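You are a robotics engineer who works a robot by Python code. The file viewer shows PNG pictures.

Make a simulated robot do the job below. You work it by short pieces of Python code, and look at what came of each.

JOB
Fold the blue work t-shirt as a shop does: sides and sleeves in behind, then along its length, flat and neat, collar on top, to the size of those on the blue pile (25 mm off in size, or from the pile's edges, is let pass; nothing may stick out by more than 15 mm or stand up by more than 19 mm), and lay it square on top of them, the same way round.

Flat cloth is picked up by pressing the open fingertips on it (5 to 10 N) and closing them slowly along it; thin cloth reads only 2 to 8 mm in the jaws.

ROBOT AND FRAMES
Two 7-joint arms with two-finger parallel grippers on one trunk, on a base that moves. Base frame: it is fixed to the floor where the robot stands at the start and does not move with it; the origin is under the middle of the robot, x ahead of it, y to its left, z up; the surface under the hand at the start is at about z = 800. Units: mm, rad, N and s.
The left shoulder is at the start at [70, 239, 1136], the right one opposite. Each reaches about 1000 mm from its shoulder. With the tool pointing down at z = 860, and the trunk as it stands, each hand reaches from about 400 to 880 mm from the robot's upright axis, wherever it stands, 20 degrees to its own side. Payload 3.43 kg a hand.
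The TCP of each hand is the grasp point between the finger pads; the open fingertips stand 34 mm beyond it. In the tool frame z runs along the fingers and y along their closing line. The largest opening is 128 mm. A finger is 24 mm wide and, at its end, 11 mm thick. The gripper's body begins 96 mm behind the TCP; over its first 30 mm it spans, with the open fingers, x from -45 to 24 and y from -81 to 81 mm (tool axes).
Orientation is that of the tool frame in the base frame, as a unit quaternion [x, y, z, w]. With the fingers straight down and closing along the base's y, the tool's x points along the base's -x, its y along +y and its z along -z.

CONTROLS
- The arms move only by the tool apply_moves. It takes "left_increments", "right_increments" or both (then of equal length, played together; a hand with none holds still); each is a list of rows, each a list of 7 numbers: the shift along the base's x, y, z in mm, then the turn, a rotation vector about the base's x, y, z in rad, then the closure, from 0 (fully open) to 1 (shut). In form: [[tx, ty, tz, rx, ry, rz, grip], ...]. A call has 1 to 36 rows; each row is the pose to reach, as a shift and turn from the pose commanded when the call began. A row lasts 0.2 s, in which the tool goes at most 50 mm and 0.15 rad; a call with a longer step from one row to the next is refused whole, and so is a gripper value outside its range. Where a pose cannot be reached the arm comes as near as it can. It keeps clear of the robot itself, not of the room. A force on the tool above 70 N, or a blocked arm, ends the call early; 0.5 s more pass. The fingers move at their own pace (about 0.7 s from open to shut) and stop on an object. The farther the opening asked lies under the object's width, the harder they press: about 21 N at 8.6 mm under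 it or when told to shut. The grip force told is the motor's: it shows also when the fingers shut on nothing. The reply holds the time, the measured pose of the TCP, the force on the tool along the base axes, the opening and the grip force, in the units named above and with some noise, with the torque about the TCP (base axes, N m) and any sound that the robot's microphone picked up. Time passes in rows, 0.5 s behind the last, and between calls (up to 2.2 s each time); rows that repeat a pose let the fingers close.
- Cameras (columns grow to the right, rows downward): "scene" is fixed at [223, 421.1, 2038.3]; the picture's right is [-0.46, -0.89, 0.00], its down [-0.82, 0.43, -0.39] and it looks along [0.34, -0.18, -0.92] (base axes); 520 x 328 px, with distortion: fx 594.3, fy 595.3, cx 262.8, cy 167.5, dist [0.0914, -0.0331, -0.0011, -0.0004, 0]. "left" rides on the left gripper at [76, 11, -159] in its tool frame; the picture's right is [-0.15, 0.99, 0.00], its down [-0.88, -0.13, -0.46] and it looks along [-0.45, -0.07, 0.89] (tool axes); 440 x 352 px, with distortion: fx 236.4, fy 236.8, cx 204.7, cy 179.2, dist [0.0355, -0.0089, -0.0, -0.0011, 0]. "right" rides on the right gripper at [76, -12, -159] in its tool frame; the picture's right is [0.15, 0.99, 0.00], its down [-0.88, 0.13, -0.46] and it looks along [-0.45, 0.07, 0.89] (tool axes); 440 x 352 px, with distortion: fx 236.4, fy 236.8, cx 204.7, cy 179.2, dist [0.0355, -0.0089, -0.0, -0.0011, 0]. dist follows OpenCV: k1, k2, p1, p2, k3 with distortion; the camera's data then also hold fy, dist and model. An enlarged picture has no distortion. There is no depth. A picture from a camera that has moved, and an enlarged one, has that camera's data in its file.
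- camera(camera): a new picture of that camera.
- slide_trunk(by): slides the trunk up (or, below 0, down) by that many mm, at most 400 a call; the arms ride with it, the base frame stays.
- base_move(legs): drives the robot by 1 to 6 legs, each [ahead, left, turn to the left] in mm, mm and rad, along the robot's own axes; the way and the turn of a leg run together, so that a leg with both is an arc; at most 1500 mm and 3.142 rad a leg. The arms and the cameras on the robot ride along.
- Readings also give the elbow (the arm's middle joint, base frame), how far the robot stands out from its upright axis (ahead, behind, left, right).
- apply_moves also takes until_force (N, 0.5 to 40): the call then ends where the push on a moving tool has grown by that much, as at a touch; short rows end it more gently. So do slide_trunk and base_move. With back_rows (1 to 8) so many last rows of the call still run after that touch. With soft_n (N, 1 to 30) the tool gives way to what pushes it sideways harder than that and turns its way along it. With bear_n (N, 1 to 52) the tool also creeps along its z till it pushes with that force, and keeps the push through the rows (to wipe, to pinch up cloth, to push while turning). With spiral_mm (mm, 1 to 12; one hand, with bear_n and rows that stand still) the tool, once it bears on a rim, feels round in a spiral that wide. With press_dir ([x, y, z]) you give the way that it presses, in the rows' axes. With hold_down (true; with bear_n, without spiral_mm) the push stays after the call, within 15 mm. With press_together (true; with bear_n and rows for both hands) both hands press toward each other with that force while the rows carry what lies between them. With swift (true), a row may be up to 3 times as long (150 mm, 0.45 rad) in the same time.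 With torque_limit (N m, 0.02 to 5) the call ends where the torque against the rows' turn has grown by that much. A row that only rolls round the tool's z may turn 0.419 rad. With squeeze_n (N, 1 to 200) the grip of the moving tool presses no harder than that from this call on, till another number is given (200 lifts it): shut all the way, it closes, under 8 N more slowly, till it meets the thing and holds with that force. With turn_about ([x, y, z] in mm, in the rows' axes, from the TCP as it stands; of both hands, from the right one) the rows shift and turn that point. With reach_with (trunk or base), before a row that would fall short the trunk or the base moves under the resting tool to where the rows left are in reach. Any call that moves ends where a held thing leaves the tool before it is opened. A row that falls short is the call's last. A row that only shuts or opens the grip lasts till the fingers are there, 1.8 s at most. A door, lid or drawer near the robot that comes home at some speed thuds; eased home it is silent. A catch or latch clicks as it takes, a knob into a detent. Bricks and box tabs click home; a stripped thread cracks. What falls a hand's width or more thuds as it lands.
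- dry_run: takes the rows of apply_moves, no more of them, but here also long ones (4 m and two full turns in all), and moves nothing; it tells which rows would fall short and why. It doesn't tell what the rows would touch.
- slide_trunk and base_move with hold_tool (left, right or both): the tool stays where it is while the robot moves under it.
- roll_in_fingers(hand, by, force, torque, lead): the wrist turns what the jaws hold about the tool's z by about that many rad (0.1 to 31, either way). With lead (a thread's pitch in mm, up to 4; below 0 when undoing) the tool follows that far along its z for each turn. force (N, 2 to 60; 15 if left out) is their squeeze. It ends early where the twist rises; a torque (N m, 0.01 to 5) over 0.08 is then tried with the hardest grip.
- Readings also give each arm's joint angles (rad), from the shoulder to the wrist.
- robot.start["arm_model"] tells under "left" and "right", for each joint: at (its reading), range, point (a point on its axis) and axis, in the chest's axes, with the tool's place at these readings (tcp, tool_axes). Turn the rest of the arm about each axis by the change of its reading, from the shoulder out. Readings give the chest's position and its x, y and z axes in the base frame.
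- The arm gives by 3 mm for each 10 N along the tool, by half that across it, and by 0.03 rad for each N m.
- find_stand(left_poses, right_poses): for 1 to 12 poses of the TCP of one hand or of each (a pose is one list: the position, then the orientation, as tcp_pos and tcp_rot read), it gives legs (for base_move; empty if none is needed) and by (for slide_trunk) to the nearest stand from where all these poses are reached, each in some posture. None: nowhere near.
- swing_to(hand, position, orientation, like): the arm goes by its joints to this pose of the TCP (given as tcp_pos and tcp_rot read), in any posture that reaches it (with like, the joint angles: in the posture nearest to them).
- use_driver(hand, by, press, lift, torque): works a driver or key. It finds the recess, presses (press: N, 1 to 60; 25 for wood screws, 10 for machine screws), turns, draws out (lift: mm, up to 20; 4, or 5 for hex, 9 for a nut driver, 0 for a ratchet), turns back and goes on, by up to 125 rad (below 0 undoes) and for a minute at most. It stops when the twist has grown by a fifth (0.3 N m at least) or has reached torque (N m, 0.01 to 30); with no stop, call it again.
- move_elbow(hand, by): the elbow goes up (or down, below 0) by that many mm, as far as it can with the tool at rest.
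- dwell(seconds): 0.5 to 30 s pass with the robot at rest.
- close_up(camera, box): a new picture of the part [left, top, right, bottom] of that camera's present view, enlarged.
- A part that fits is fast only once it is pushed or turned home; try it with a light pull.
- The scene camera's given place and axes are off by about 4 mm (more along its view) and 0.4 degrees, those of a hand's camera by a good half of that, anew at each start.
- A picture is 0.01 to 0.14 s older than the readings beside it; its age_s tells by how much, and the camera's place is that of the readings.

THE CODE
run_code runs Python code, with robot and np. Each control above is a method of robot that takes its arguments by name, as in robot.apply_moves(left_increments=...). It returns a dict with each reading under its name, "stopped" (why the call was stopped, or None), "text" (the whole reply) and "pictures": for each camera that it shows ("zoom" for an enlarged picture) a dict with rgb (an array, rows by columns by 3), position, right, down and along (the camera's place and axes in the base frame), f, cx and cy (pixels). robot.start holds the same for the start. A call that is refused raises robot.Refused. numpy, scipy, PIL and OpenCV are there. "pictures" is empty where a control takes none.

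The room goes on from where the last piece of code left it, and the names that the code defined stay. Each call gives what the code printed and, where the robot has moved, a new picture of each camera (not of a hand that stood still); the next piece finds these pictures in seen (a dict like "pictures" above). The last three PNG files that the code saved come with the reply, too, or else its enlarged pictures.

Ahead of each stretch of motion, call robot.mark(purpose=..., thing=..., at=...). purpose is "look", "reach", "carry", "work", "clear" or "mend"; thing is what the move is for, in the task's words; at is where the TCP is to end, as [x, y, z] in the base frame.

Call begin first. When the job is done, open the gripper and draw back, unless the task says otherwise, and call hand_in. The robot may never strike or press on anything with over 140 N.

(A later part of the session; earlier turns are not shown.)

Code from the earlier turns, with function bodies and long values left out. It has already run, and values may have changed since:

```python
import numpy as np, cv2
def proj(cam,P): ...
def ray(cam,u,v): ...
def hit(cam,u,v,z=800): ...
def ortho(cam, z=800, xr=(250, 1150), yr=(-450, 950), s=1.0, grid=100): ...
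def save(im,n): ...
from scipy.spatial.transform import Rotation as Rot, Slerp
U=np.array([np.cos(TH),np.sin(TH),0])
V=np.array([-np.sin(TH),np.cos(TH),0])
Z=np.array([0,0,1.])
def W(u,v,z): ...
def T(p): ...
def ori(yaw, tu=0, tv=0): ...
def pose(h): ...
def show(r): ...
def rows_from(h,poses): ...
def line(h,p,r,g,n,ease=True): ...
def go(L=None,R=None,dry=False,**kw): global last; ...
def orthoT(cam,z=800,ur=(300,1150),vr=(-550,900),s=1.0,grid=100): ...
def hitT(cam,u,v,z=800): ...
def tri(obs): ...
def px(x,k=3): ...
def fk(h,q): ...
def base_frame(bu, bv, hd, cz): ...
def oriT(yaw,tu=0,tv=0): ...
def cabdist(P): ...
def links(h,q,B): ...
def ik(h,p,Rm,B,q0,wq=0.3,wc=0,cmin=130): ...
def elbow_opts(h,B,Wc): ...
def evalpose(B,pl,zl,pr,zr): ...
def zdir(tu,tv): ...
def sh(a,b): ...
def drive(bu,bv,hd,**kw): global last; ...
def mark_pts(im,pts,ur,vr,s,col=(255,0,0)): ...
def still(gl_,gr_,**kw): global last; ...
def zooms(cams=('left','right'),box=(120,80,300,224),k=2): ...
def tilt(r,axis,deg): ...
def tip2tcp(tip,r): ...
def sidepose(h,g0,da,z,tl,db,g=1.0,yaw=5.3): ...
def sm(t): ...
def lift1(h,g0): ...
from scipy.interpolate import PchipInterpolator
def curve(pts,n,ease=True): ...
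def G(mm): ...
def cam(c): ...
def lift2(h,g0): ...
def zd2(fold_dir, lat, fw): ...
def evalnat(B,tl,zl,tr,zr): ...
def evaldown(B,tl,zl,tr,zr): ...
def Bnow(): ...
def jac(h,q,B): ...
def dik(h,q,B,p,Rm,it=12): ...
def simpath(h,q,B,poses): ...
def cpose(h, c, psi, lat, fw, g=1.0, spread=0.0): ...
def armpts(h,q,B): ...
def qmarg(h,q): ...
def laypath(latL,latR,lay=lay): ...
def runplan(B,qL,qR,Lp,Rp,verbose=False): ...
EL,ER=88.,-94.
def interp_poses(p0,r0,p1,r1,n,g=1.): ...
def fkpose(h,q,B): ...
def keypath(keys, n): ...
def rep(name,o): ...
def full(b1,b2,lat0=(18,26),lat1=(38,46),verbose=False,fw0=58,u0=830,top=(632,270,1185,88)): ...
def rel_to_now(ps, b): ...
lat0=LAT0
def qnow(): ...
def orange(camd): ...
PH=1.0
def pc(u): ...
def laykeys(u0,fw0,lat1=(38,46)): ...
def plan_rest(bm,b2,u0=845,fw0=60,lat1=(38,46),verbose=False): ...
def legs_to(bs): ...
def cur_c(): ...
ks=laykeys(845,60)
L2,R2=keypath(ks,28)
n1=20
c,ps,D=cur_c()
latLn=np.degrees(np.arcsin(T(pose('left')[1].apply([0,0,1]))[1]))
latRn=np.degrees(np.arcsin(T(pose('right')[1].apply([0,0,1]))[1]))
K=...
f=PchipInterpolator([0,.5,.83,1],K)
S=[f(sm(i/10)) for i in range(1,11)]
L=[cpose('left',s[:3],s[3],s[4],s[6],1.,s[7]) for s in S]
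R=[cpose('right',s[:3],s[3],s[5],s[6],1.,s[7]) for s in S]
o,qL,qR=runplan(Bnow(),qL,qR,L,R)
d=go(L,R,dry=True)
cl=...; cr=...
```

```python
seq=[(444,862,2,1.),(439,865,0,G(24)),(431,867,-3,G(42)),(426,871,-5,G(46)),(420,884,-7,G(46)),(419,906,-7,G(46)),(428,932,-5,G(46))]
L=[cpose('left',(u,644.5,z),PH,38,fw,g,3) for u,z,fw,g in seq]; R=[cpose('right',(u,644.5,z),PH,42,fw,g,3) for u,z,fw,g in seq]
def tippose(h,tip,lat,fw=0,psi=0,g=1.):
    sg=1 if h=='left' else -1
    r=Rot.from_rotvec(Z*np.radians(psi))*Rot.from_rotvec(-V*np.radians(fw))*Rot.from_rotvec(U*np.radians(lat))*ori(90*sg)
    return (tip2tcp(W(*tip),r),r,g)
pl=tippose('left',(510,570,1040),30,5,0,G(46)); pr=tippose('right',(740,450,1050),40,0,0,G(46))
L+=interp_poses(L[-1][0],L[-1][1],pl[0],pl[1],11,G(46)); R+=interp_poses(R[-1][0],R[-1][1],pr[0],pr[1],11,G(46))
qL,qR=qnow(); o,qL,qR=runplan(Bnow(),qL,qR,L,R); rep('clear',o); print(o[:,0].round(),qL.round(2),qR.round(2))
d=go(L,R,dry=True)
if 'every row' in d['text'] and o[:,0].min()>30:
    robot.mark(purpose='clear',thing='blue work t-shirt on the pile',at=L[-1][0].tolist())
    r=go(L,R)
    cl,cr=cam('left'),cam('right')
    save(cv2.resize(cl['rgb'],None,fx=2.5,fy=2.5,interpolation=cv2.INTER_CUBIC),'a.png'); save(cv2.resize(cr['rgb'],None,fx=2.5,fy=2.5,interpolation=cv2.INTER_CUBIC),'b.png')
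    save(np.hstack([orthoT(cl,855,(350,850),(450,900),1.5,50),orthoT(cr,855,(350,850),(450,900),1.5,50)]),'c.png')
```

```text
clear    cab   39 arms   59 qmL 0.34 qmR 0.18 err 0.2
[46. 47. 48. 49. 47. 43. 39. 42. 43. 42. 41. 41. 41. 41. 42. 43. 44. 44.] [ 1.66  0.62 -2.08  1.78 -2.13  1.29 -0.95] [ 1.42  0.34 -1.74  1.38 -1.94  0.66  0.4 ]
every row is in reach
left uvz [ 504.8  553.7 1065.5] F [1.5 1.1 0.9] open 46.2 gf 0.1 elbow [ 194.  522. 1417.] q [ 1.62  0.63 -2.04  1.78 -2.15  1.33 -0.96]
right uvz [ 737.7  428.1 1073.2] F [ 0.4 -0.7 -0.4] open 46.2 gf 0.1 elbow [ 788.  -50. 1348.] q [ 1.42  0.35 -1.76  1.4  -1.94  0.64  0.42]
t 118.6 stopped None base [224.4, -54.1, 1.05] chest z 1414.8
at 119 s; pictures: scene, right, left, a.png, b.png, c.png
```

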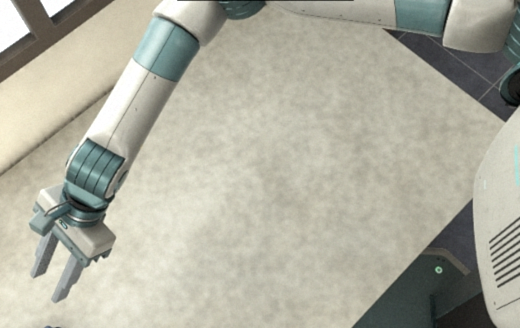

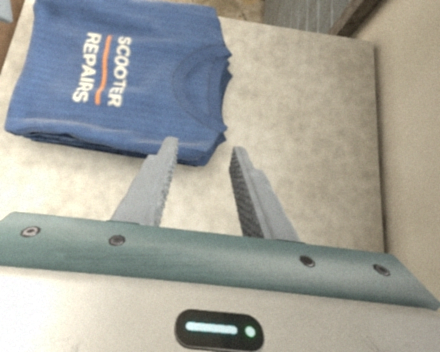

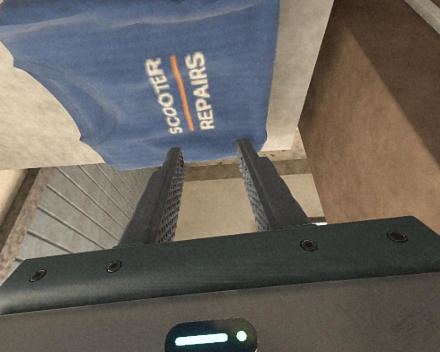

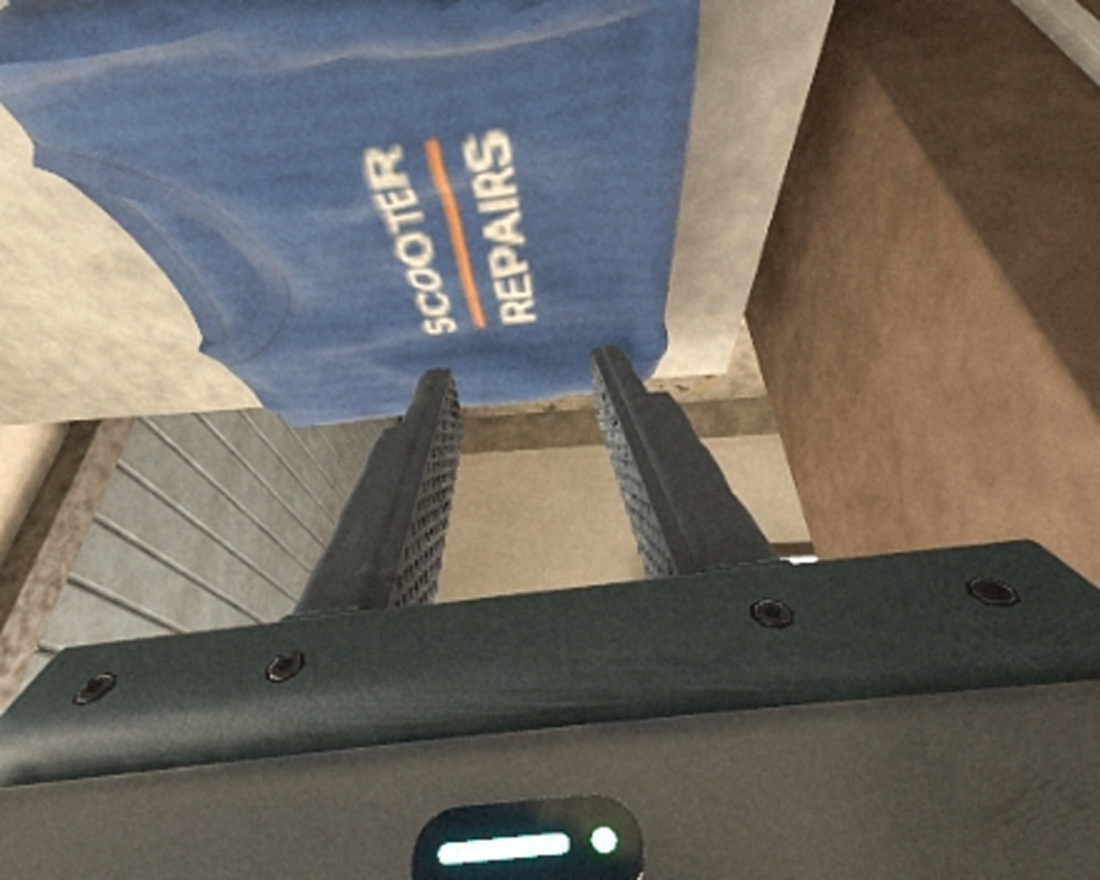

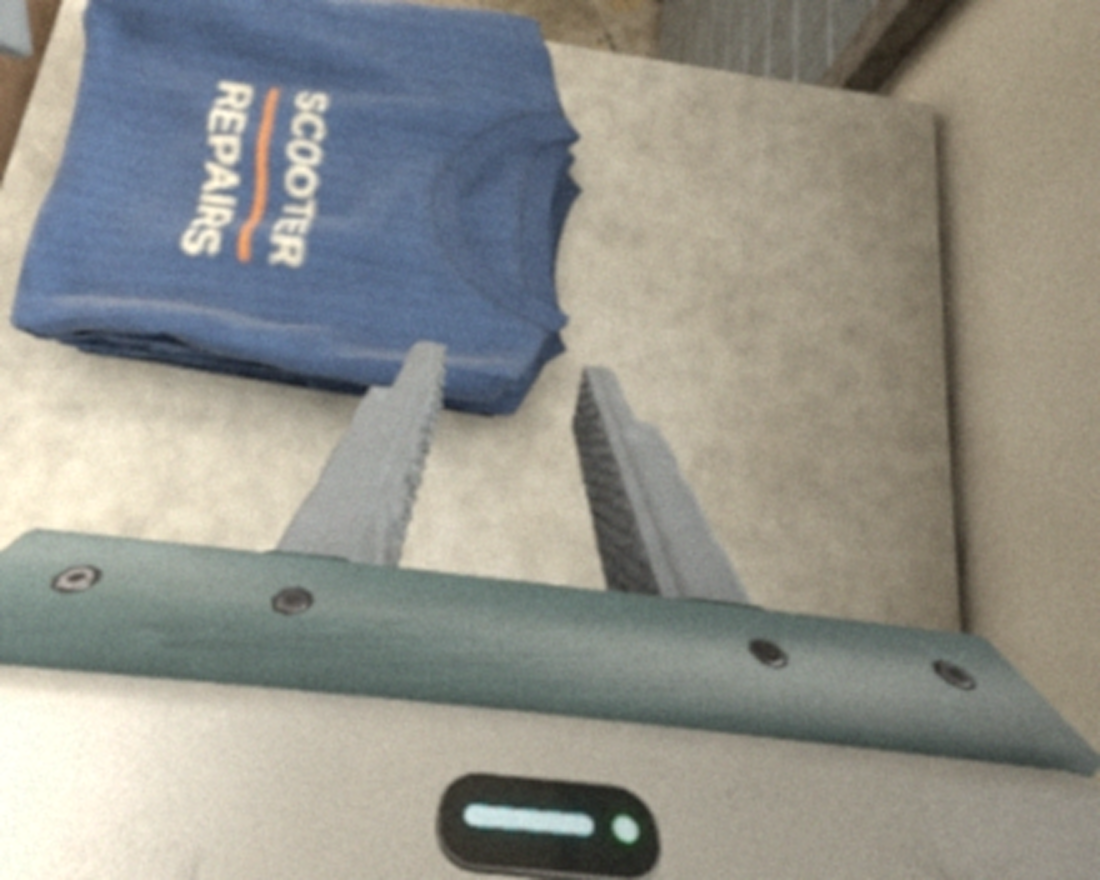

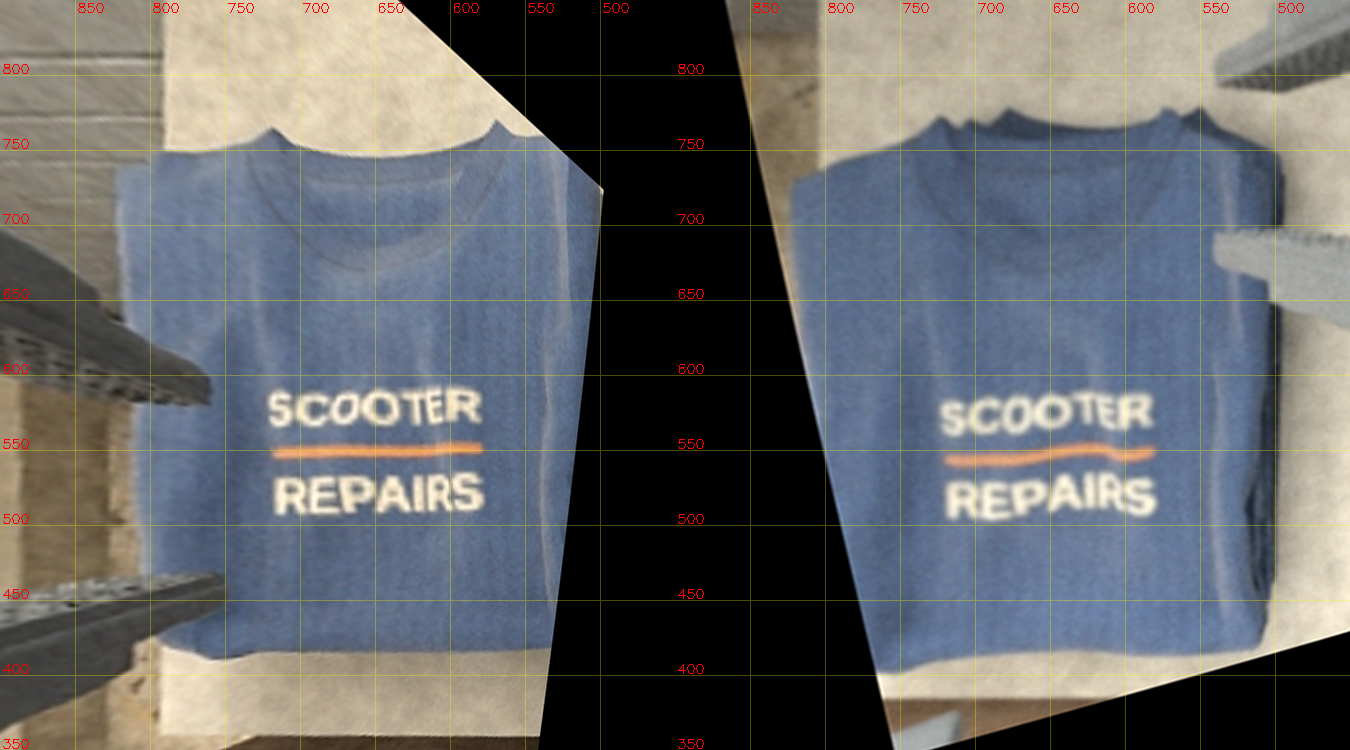

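```python
def zz(c,box): return robot.close_up(camera=c,box=list(box))['pictures']['zoom']
FL=[zz('left',b) for b in [(0,0,150,120),(40,70,190,190),(150,0,300,120),(150,70,300,190)]]
FR=[zz('right',b) for b in [(0,0,125,100),(115,0,240,100),(0,80,125,180),(115,80,240,180)]]
def enh(im,k=1.5):
    g=im.astype(np.float32); g=cv2.resize(g,None,fx=k,fy=k,interpolation=cv2.INTER_CUBIC); return np.clip((g-30)*1.6,0,255).astype(np.uint8)
save(np.vstack([np.hstack([enh(FL[0]['rgb']),enh(FL[2]['rgb'])]),np.hstack([enh(FL[1]['rgb']),enh(FL[3]['rgb'])])]),'a.png')
save(np.vstack([np.hstack([enh(FR[0]['rgb']),enh(FR[1]['rgb'])]),np.hstack([enh(FR[2]['rgb']),enh(FR[3]['rgb'])])]),'b.png')
print([f['rgb'].shape for f in FL+FR]); print(T(FL[0]['position']),T(FR[0]['position']))
```

```text
[(351, 440, 3), (351, 440, 3), (351, 440, 3), (351, 440, 3), (351, 440, 3), (351, 440, 3), (351, 440, 3), (351, 440, 3)]
[ 487.57623846  408.28669056 1165.8       ] [ 727.55017667  383.96223828 1244.2       ]
at 119 s; pictures: a.png, b.png
```

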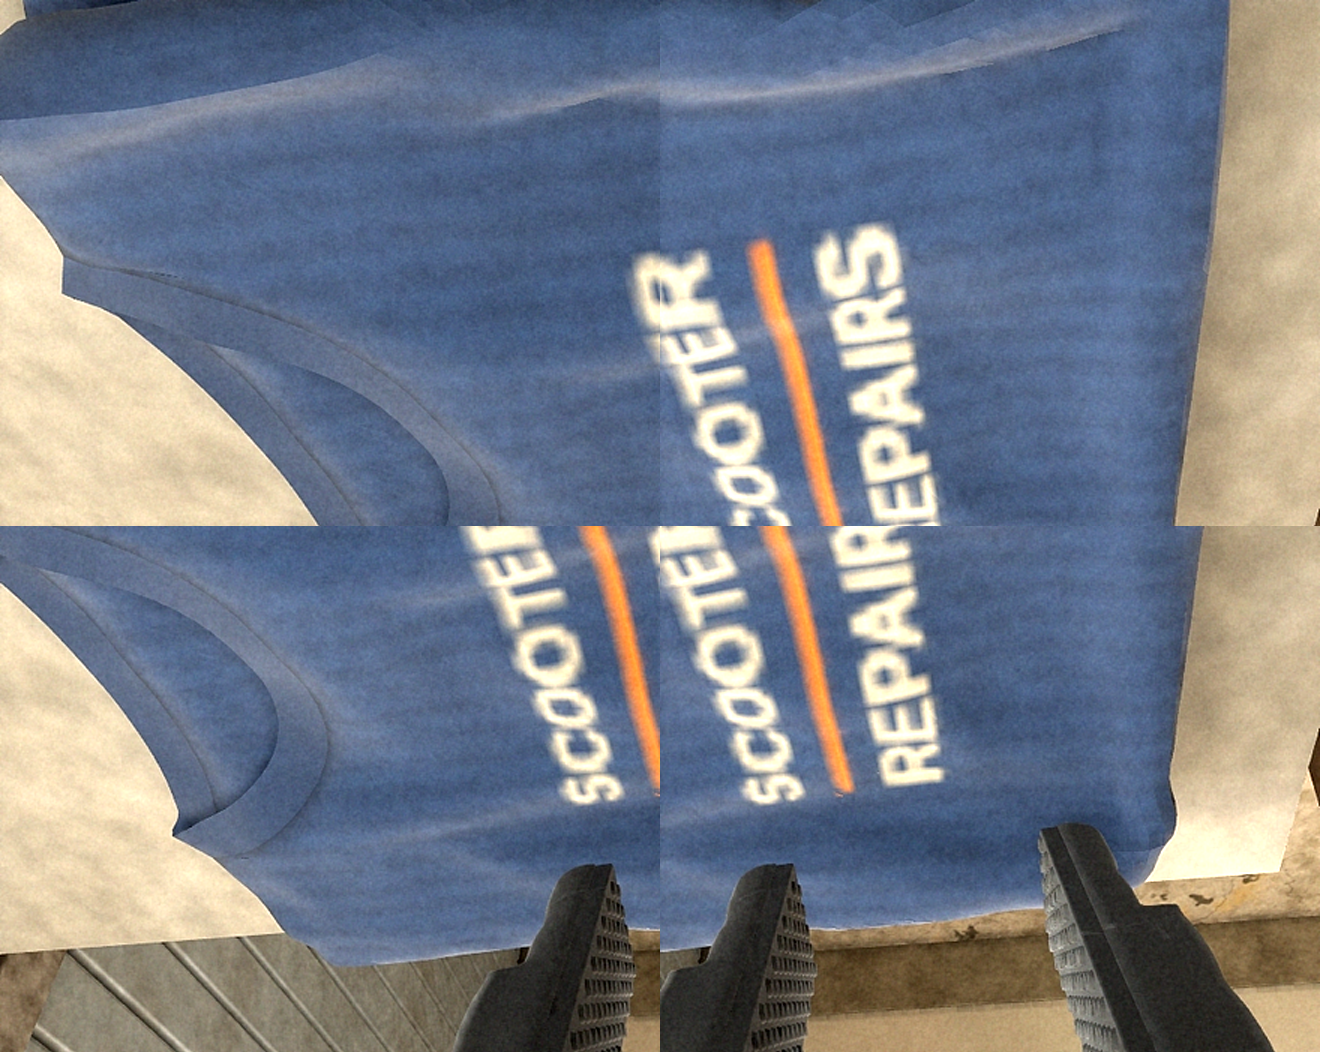

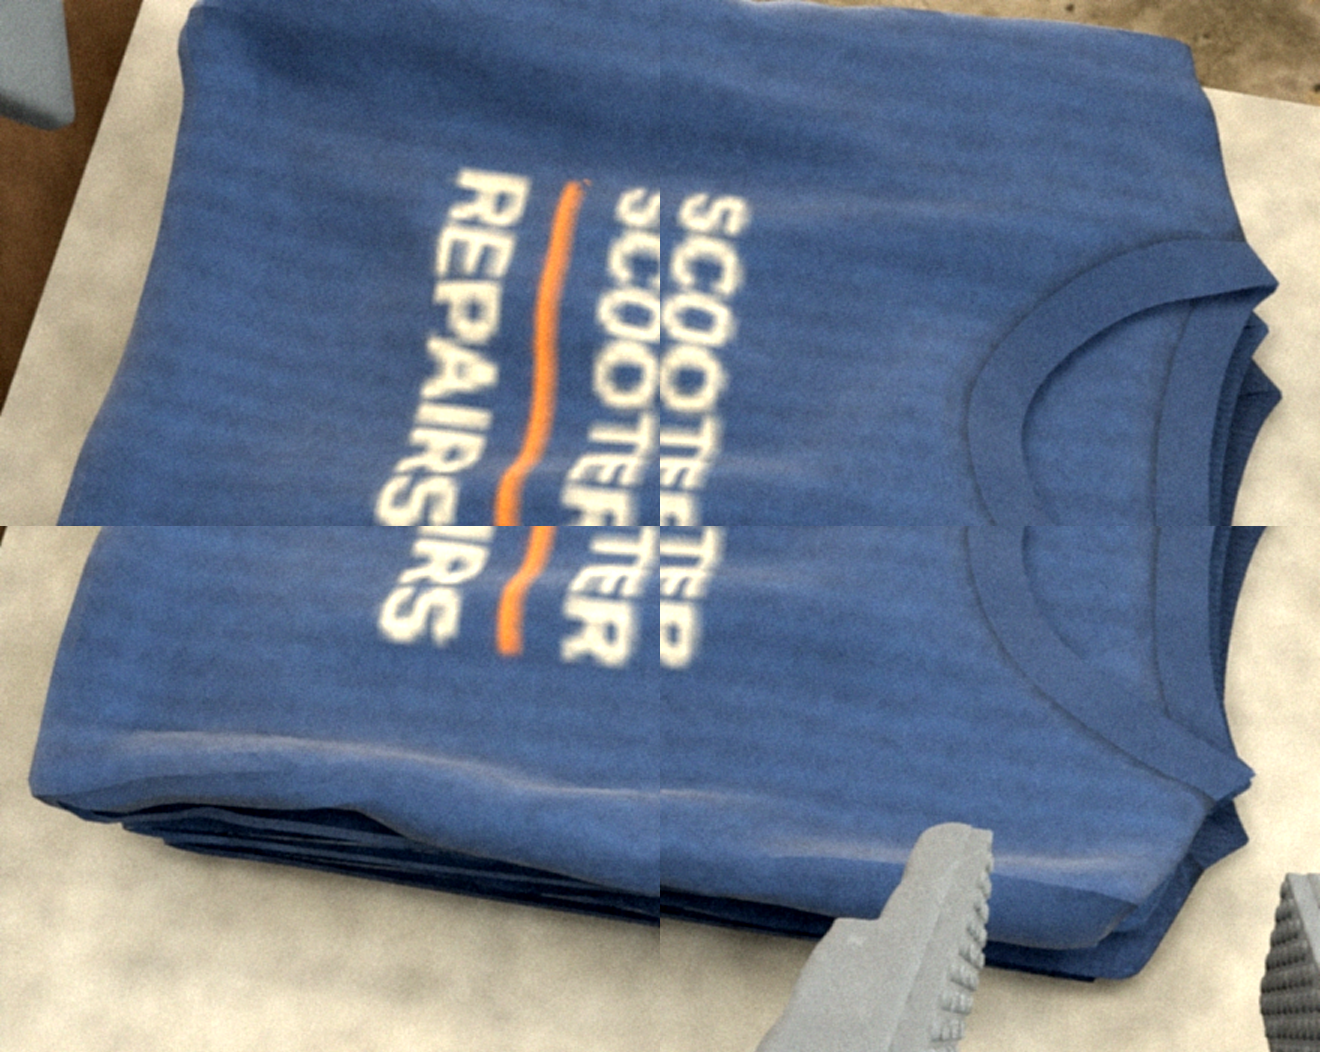

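```python
def avgzoom(c,box,n=4):
    zs=[zz(c,box) for _ in range(n)]; z=dict(zs[0]); z['rgb']=np.mean([q['rgb'].astype(np.float32) for q in zs],0); return z
def mosaic(cams,z,ur,vr,s):
    acc=0;w=0
    for c in cams:
        cc=dict(c); g=c['rgb'].astype(np.float32).sum(2); g=np.log(g+10); 
        cc['rgb']=np.dstack([g,np.ones_like(g),np.ones_like(g)]); cc['rgb'][:3,:,1]=0; cc['rgb'][-3:,:,1]=0; cc['rgb'][:,:3,1]=0; cc['rgb'][:,-3:,1]=0
        im=orthoT(cc,z,ur,vr,s,0); m=(im[...,1]>0.99).astype(np.float32)
        hp=im[...,0]*m; 
        bl=lambda x,sg: cv2.GaussianBlur(x,(0,0),sg)
        hp=(bl(hp,1.0)/np.maximum(bl(m,1.0),1e-3)-bl(hp,5)/np.maximum(bl(m,5),1e-3))*m
        acc=acc+np.clip(hp,-0.06,0.06); w=w+m
    return acc/np.maximum(w,1),w>0
def heightmap(CL,CR,zs=np.arange(830,900,1.5),ur=(390,800),vr=(480,830),sg=9):
    sc=[]
    for z in zs:
        a,ma=mosaic(CL,z,ur,vr,1.); b,mb=mosaic(CR,z,ur,vr,1.); m=(ma&mb).astype(np.float32)
        bl=lambda x: cv2.GaussianBlur((x*m).astype(np.float32),(0,0),sg)
        sc.append(bl(a*b)/np.sqrt(bl(a*a)*bl(b*b)+1e-12)*m)
    sc=np.array(sc); return zs[sc.argmax(0)],sc.max(0),sc
AL=[avgzoom('left',b) for b in [(0,0,150,120),(40,70,190,190),(140,0,290,120),(140,70,290,190)]]
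AR=[avgzoom('right',b) for b in [(0,0,125,100),(115,0,240,100),(0,80,125,180),(115,80,240,180)]]
H,Q,SC=heightmap(AL,AR)
def showH(H,Q,n,ur=(390,800),vr=(480,830),thr=0.3):
    im=cv2.applyColorMap(np.clip((H-835)/60*255,0,255).astype(np.uint8),cv2.COLORMAP_JET)[...,::-1].copy(); im[Q<thr]=60
    im=cv2.resize(im,None,fx=2.5,fy=2.5,interpolation=cv2.INTER_NEAREST)
    for u in range(430,780,35):
        for v in range(510,800,28):
            i,j=ur[1]-u,vr[1]-v
            if Q[i,j]>thr: cv2.putText(im,'%d'%H[i,j],(int(j*2.5)-14,int(i*2.5)+4),0,0.45,(0,0,0),1)
    for u in range(400,800,50): cv2.putText(im,str(u),(0,int((ur[1]-u)*2.5)+4),0,0.45,(255,255,255),1)
    for v in range(500,830,50): cv2.putText(im,str(v),(int((vr[1]-v)*2.5)-14,12),0,0.45,(255,255,255),1)
    save(im,n)
showH(H,Q,'h.png')
a,_=mosaic(AL,858,(390,800),(480,830),1.); b,_=mosaic(AR,858,(390,800),(480,830),1.)
save(cv2.resize(np.clip(128+np.hstack([a,b])*3000,0,255).astype(np.uint8),None,fx=2,fy=2),'m.png')
```

```text
at 119 s; pictures: h.png, m.png
```

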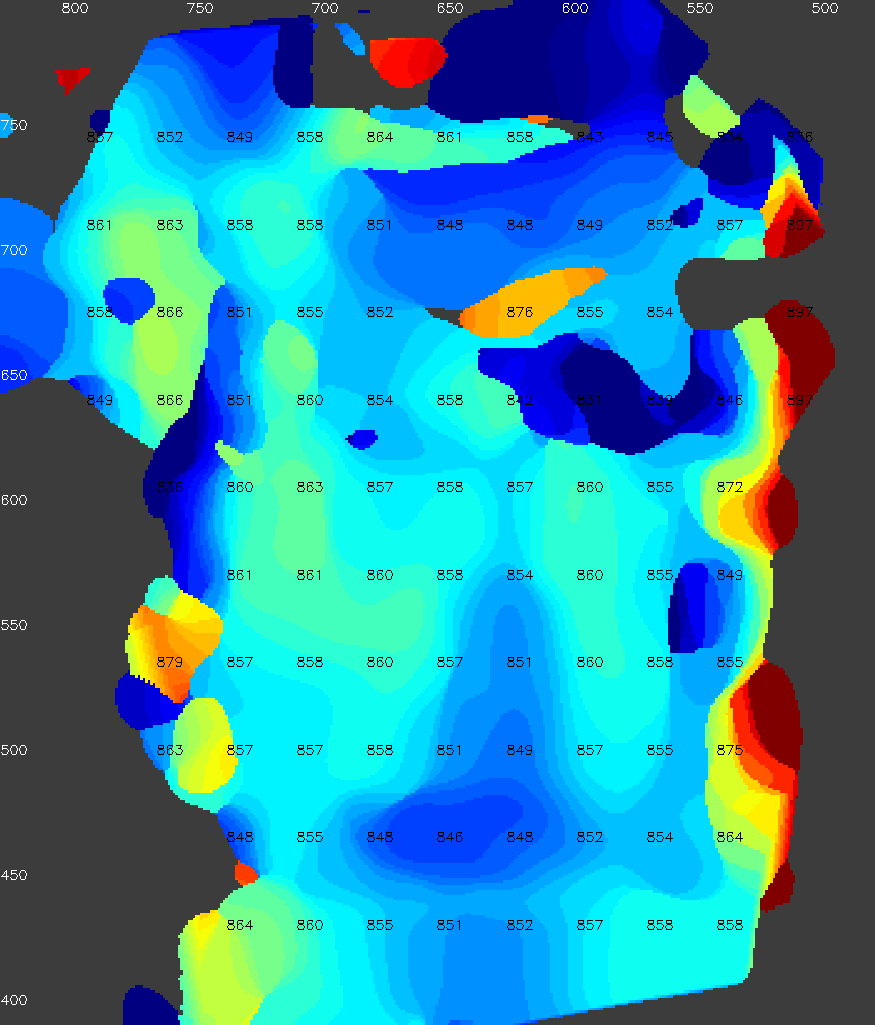

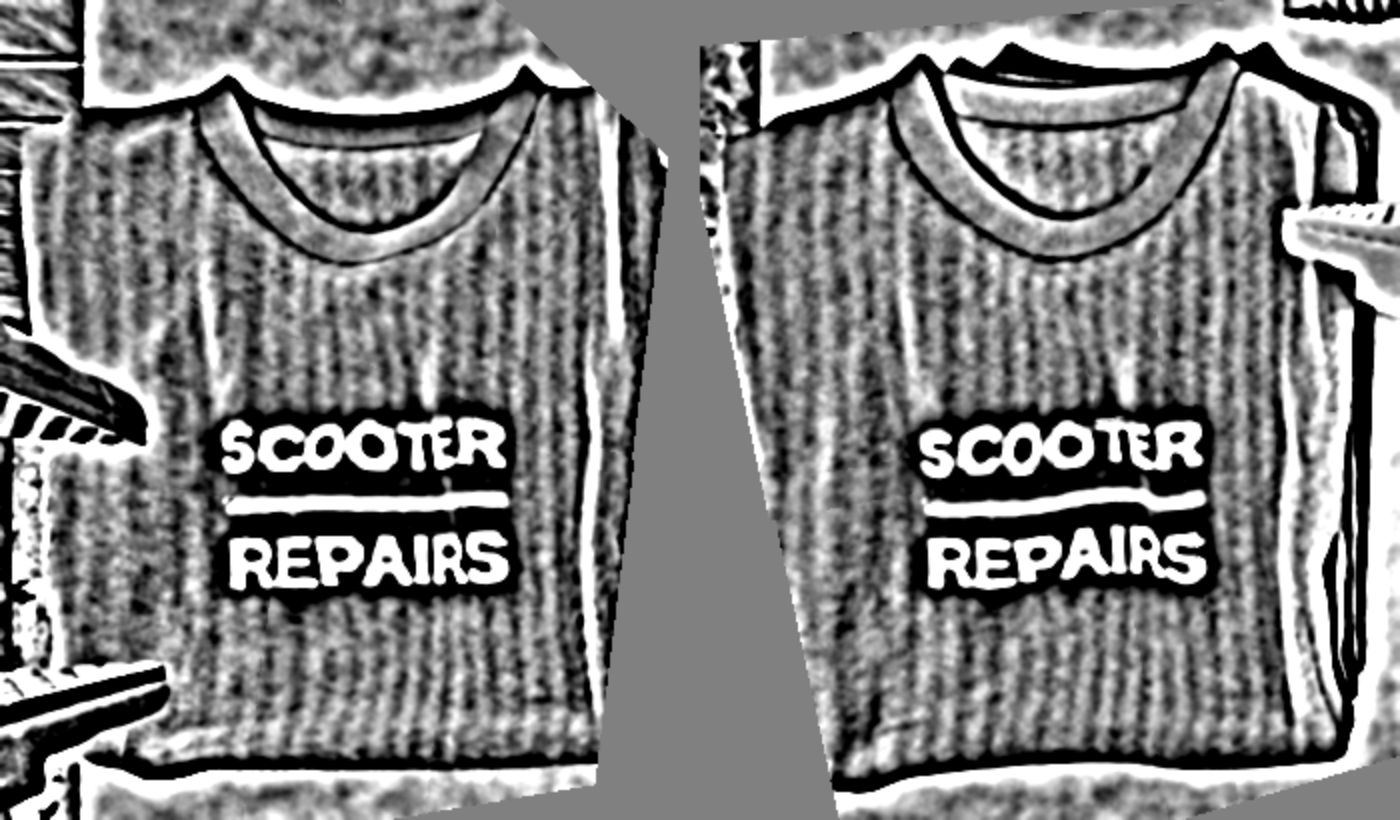

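```python
def simL(Lp,verbose=False):
    qL,qR=qnow(); Rp=[(*pose('right'),0)]*len(Lp); o,qL,qR=runplan(Bnow(),qL,qR,Lp,Rp,verbose); rep('L',o); return o
pl=tippose('left',(585,680,925),48,0,0,G(90))
L=line('left',*pl,9); o=simL(L)
d=go(L,dry=True)
if 'every row' in d['text'] and o[:,0].min()>30:
    robot.mark(purpose='reach',thing='blue work t-shirt, raised left edge',at=tippose('left',(585,770,860),48)[0].tolist())
    r=go(L)
    CLg=cam('left'); print(T(CLg['position']))
    save(cv2.resize(CLg['rgb'],None,fx=3,fy=3,interpolation=cv2.INTER_CUBIC),'a.png')
```

```text
L        cab   44 arms   99 qmL 0.42 qmR 0.74 err 0.1
every row is in reach
left uvz [584.3 654.7 947.1] F [ 2.4 -0.5  1.4] open 90.0 gf 0.0 elbow [ 309.  458. 1310.] q [ 1.36  0.31 -2.14  1.09 -2.39  1.19 -1.02]
right uvz [ 737.8  427.9 1073.3] F [ 0.3 -0.8 -0.2] open 46.2 gf 0.0 elbow [ 788.  -50. 1349.] q [ 1.42  0.35 -1.76  1.4  -1.94  0.64  0.42]
t 121.7 stopped None base [224.4, -54.1, 1.05] chest z 1414.9
[573.17935388 485.11582976 997.9       ]
at 122 s; pictures: scene, left, a.png
```

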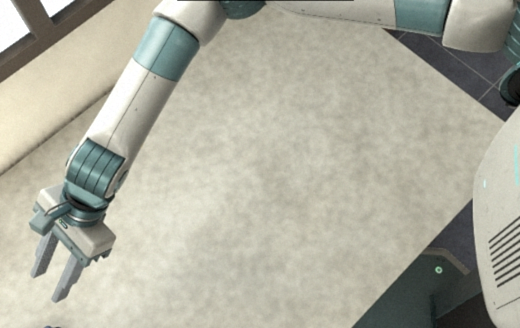

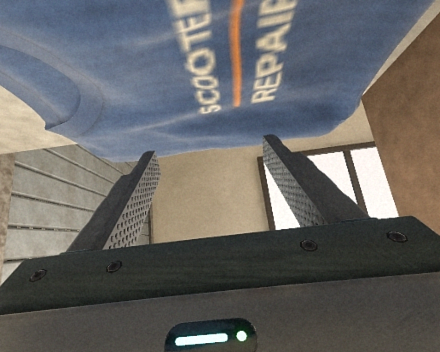

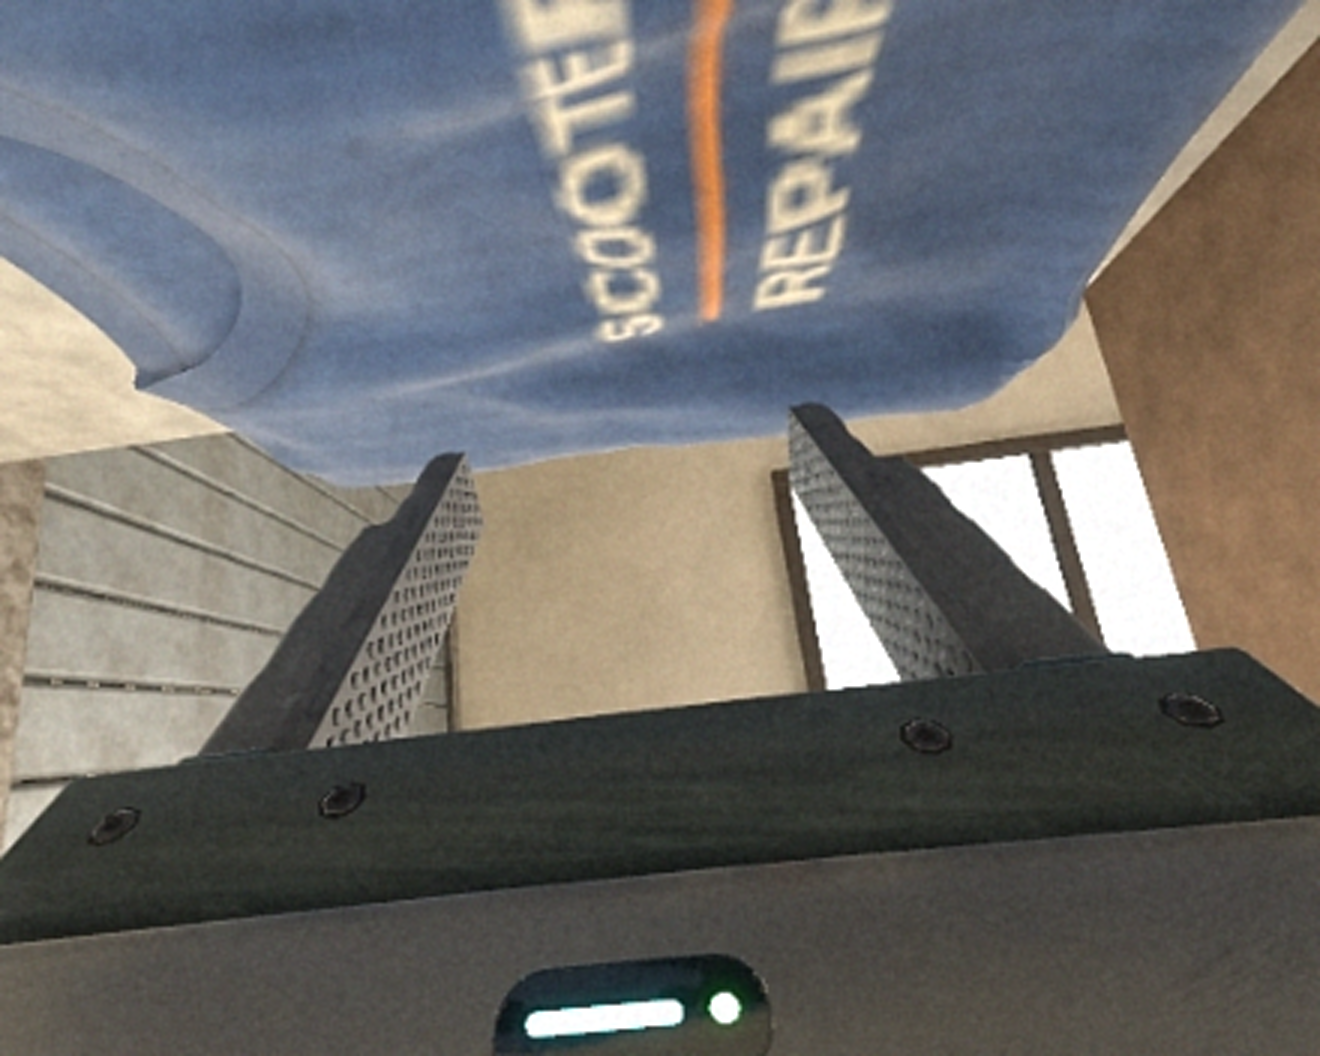

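```python
def bluemask(c):
    im=cv2.GaussianBlur(c['rgb'].astype(np.float32),(0,0),0.7); return (im[...,2]-im[...,0])
def section(c,u,vr=(720,830),zr=(830,910),s=6):
    vs=np.arange(vr[1],vr[0],-1/s); zs=np.arange(zr[1],zr[0],-1/s); VV,ZZ=np.meshgrid(vs,zs)
    P=u*U+VV[...,None]*V+ZZ[...,None]*Z; uv,_=proj(c,P)
    return cv2.remap(bluemask(c),uv[...,0].astype(np.float32),uv[...,1].astype(np.float32),cv2.INTER_LINEAR,borderValue=99)
def sil(c,u,v):
    zs=np.arange(930,820,-0.5); uv,_=proj(c,u*U+v*V+zs[:,None]*Z)
    m=cv2.remap(bluemask(c),uv[:,0].astype(np.float32)[None],uv[:,1].astype(np.float32)[None],cv2.INTER_LINEAR,borderValue=-99)[0]
    k=np.convolve((m>14).astype(float),np.ones(14),'valid')>=14
    return zs[k.argmax()] if k.any() else np.nan
print('u   z on the sight line at v=765/780/795:  low left | high left | right')
for u in range(410,770,20):
    print(u,[sil(CLg,u,v) for v in (765,780,795)],[sil(cl,u,v) for v in (765,780,795)],[sil(cr,u,v) for v in (765,780,795)])
```

```text
u   z on the sight line at v=765/780/795:  low left | high left | right
410 [np.float64(866.5), np.float64(865.0), np.float64(863.0)] [np.float64(844.0), np.float64(838.5), np.float64(829.5)] [np.float64(857.0), np.float64(844.5), np.float64(832.0)]
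430 [np.float64(878.5), np.float64(876.5), np.float64(872.0)] [np.float64(874.5), np.float64(862.5), np.float64(848.0)] [np.float64(861.5), np.float64(848.5), np.float64(836.0)]
450 [np.float64(885.0), np.float64(878.5), np.float64(872.0)] [np.float64(840.5), nan, nan] [np.float64(865.5), np.float64(852.5), np.float64(840.0)]
470 [np.float64(883.5), np.float64(876.5), np.float64(870.5)] [np.float64(883.0), np.float64(871.0), np.float64(859.5)] [np.float64(869.5), np.float64(856.5), np.float64(844.0)]
490 [np.float64(883.0), np.float64(876.5), np.float64(866.5)] [np.float64(884.0), np.float64(872.0), np.float64(860.0)] [np.float64(873.5), np.float64(860.5), np.float64(848.0)]
510 [np.float64(876.0), np.float64(870.0), np.float64(870.5)] [np.float64(887.0), np.float64(875.5), np.float64(863.5)] [np.float64(877.5), np.float64(864.5), np.float64(852.0)]
530 [np.float64(884.5), np.float64(878.5), np.float64(872.5)] [np.float64(888.5), np.float64(876.5), np.float64(865.0)] [np.float64(881.5), np.float64(868.5), np.float64(856.0)]
550 [np.float64(884.0), np.float64(878.0), np.float64(872.0)] [np.float64(888.5), np.float64(876.5), np.float64(865.0)] [np.float64(885.5), np.float64(872.5), np.float64(860.0)]
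570 [np.float64(882.5), np.float64(876.5), np.float64(870.0)] [np.float64(886.5), np.float64(876.0), np.float64(864.5)] [np.float64(889.5), np.float64(876.5), np.float64(863.5)]
590 [np.float64(881.0), np.float64(875.0), np.float64(868.5)] [np.float64(851.0), np.float64(838.5), nan] [np.float64(893.0), np.float64(880.0), np.float64(867.5)]
610 [np.float64(880.5), np.float64(874.5), np.float64(867.5)] [np.float64(883.5), np.float64(846.5), np.float64(828.5)] [np.float64(897.0), np.float64(884.0), np.float64(871.0)]
630 [np.float64(882.0), np.float64(875.0), np.float64(868.5)] [np.float64(893.5), np.float64(882.0), np.float64(870.0)] [np.float64(900.0), np.float64(886.5), np.float64(873.0)]
650 [np.float64(881.5), np.float64(876.5), np.float64(870.0)] [np.float64(894.0), np.float64(882.0), np.float64(870.5)] [np.float64(900.5), np.float64(887.0), np.float64(873.5)]
670 [np.float64(879.0), np.float64(869.0), np.float64(862.0)] [np.float64(895.5), np.float64(884.0), np.float64(871.5)] [np.float64(902.0), np.float64(888.5), np.float64(875.5)]
690 [np.float64(882.5), np.float64(875.5), np.float64(870.0)] [np.float64(896.5), np.float64(884.5), np.float64(873.0)] [np.float64(904.0), np.float64(890.5), np.float64(877.5)]
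710 [np.float64(878.5), np.float64(875.0), np.float64(869.5)] [np.float64(889.0), np.float64(884.0), np.float64(874.0)] [np.float64(905.0), np.float64(891.5), np.float64(878.5)]
730 [np.float64(870.5), np.float64(866.5), np.float64(863.0)] [np.float64(875.0), np.float64(869.5), np.float64(864.5)] [np.float64(899.5), np.float64(886.0), np.float64(872.5)]
750 [np.float64(850.0), np.float64(852.5), np.float64(855.0)] [np.float64(849.5), np.float64(849.5), np.float64(851.0)] [np.float64(849.5), np.float64(836.5), nan]
at 122 s; pictures: none, as the robot has not moved
```

```python
gT=G(70)
p1=tippose('left',(505,774,905),48,0,0,gT); p2=tippose('left',(505,777,852),48,0,0,gT)
L=line('left',*p1,6); Ld=interp_poses(p1[0],p1[1],p2[0],p2[1],8,gT)
o=simL(L+Ld); d=go(L+Ld,dry=True)
if 'every row' in d['text'] and o[:,0].min()>30:
    robot.mark(purpose='work',thing='blue work t-shirt, pat left edge flat',at=p2[0].tolist())
    r=go(L)
    r=go(line('left',*p2,8,ease=False),until_force=8)
    p,rr=pose('left'); print('tip',T(p+34*rr.apply([0,0,1])).round(1))
    save(cv2.resize(cam('left')['rgb'],None,fx=2.5,fy=2.5,interpolation=cv2.INTER_CUBIC),'a.png')
    save(cv2.resize(cam('right')['rgb'],None,fx=2.5,fy=2.5,interpolation=cv2.INTER_CUBIC),'b.png')
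```

```text
L        cab   76 arms  115 qmL 0.40 qmR 0.74 err 0.1
every row is in reach
left uvz [505.1 749.2 928.2] F [ 1.9 -0.2  1.7] open 69.1 gf 0.0 elbow [ 252.  486. 1302.] q [ 1.33  0.45 -2.15  1.   -2.42  0.99 -1.1 ]
right uvz [ 737.5  427.8 1073.1] F [ 0.5 -0.9 -0.1] open 46.2 gf 0.0 elbow [ 788.  -50. 1348.] q [ 1.42  0.35 -1.76  1.4  -1.94  0.64  0.42]
t 124.9 stopped None base [224.4, -54.1, 1.05] chest z 1414.8
left uvz [505.8 751.9 879.8] F [2.3 0.9 7. ] open 68.9 gf 0.0 elbow [ 270.  461. 1259.] q [ 1.22  0.38 -2.15  0.81 -2.44  0.9  -1.1 ]
right uvz [ 737.5  427.7 1072.8] F [ 0.8 -0.8  0. ] open 46.2 gf 0.0 elbow [ 788.  -50. 1348.] q [ 1.42  0.35 -1.76  1.4  -1.94  0.64  0.42]
t 127.9 stopped stopped in row 8 (left hand): the force on the tool changed by as much as was asked; the commanded pose now lies on the row's line, as far along as the tool got base [224.4, -54.1, 1.05] chest z 1414.8
tip [505.8 777.4 857.3]
at 129 s; pictures: scene, left, a.png, b.png
```

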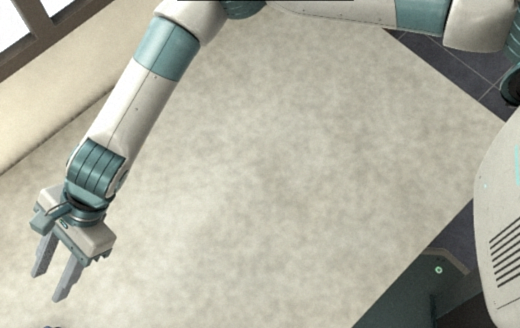

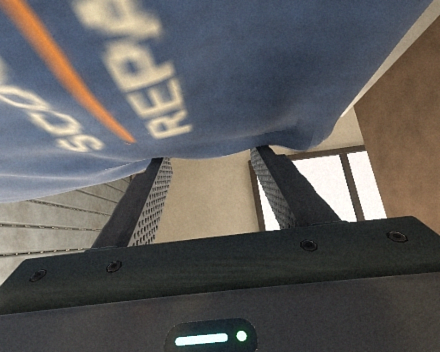

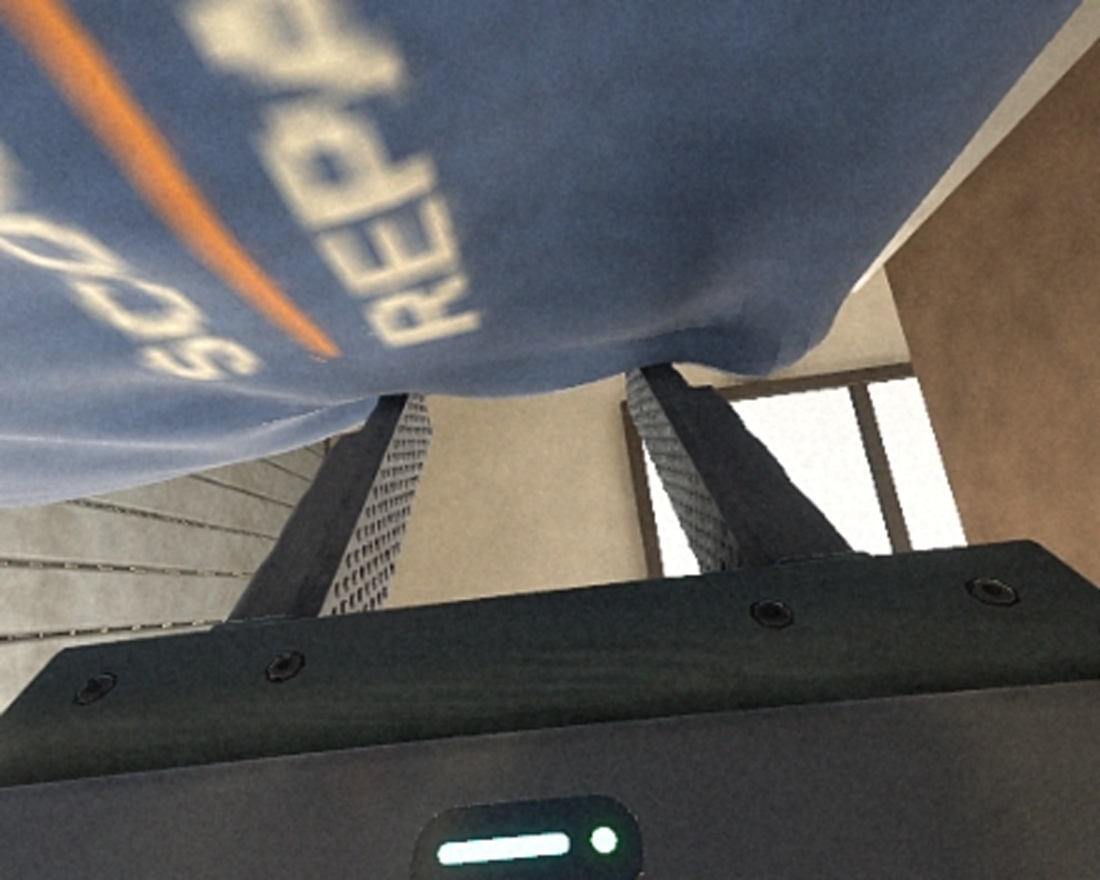

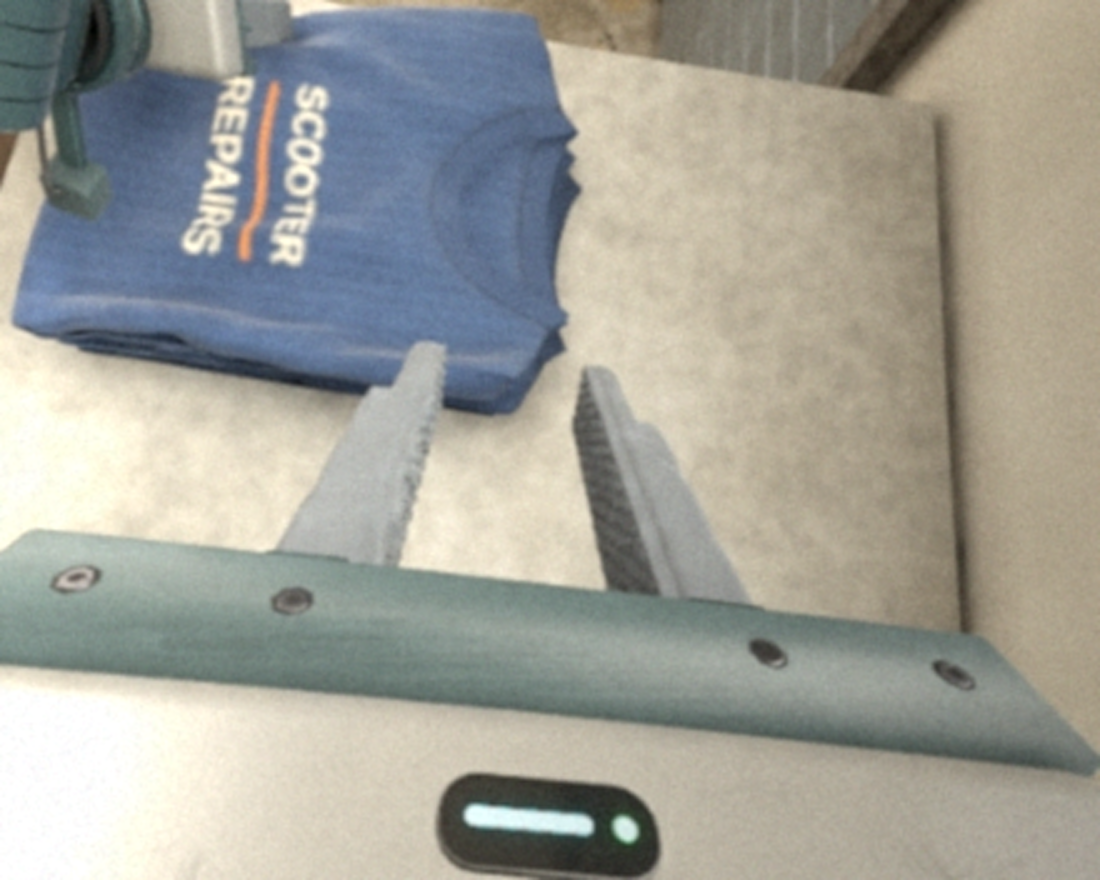

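```python
p1=tippose('left',(506,772,895),48,0,0,gT); p2=tippose('left',(545,700,935),48,0,0,gT)
L=line('left',*p1,3,ease=False)+interp_poses(p1[0],p1[1],p2[0],p2[1],4,gT)
robot.mark(purpose='clear',thing='blue work t-shirt, left edge',at=p2[0].tolist())
r=go(L)
CL2=cam('left'); CR2=cam('right'); print(T(CL2['position']))
save(cv2.resize(CL2['rgb'],None,fx=3,fy=3,interpolation=cv2.INTER_CUBIC),'a.png')
for u in range(410,770,20):
    print(u,'now',[float(sil(CL2,u,v)) for v in (750,765,780,795)],'before',[float(sil(CLg,u,v)) for v in (750,765,780,795)],'right',[float(sil(CR2,u,v)) for v in (780,795)])
```

```text
left uvz [544.3 673.8 956.5] F [ 2.4 -0.2  1.7] open 69.1 gf 0.1 elbow [ 272.  482. 1323.] q [ 1.38  0.41 -2.14  1.21 -2.43  1.2  -1.01]
right uvz [ 737.7  427.7 1073. ] F [ 1.  -0.7  0. ] open 46.2 gf 0.0 elbow [ 788.  -50. 1348.] q [ 1.42  0.35 -1.76  1.4  -1.94  0.64  0.42]
t 131.3 stopped None base [224.4, -54.1, 1.05] chest z 1414.8
[ 533.41411977  504.17484748 1007.5       ]
410 now [859.5, 860.0, 856.5, 852.0] before [867.0, 866.5, 865.0, 863.0] right [nan, nan]
430 now [876.5, 870.5, 863.5, 855.0] before [880.5, 878.5, 876.5, 872.0] right [nan, nan]
450 now [878.0, 870.0, 861.5, 854.0] before [890.0, 885.0, 878.5, 872.0] right [nan, nan]
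470 now [878.5, 870.5, 863.5, 856.0] before [890.0, 883.5, 876.5, 870.5] right [nan, nan]
490 now [880.0, 872.5, 865.0, 857.5] before [889.0, 883.0, 876.5, 866.5] right [nan, nan]
510 now [881.0, 873.0, 865.5, 857.5] before [882.0, 876.0, 870.0, 870.5] right [nan, nan]
530 now [882.5, 874.5, 867.0, 859.5] before [891.0, 884.5, 878.5, 872.5] right [829.0, nan]
550 now [882.0, 874.0, 866.5, 859.0] before [890.0, 884.0, 878.0, 872.0] right [865.0, 859.5]
570 now [884.5, 877.0, 869.5, 861.5] before [888.5, 882.5, 876.5, 870.0] right [876.0, 863.0]
590 now [885.5, 878.0, 870.5, 863.0] before [887.5, 881.0, 875.0, 868.5] right [877.0, 864.5]
610 now [887.0, 879.5, 871.5, 864.0] before [887.0, 880.5, 874.5, 867.5] right [880.5, 868.0]
630 now [889.0, 882.0, 873.5, 865.0] before [888.0, 882.0, 875.0, 868.5] right [884.0, 870.5]
650 now [890.5, 883.5, 875.5, 868.0] before [882.0, 881.5, 876.5, 870.0] right [886.0, 873.0]
670 now [891.5, 884.0, 877.0, 869.0] before [889.0, 879.0, 869.0, 862.0] right [889.0, 875.5]
690 now [889.0, 885.0, 877.5, 870.0] before [888.0, 882.5, 875.5, 870.0] right [891.5, 878.0]
710 now [882.0, 877.5, 874.5, 870.5] before [881.5, 878.5, 875.0, 869.5] right [892.5, 879.5]
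730 now [866.0, 869.0, 867.5, 862.5] before [869.5, 870.5, 866.5, 863.0] right [884.0, 870.5]
750 now [850.5, 849.5, 852.5, 855.0] before [851.0, 850.0, 852.5, 855.0] right [836.5, nan]
at 131 s; pictures: scene, left, a.png
```

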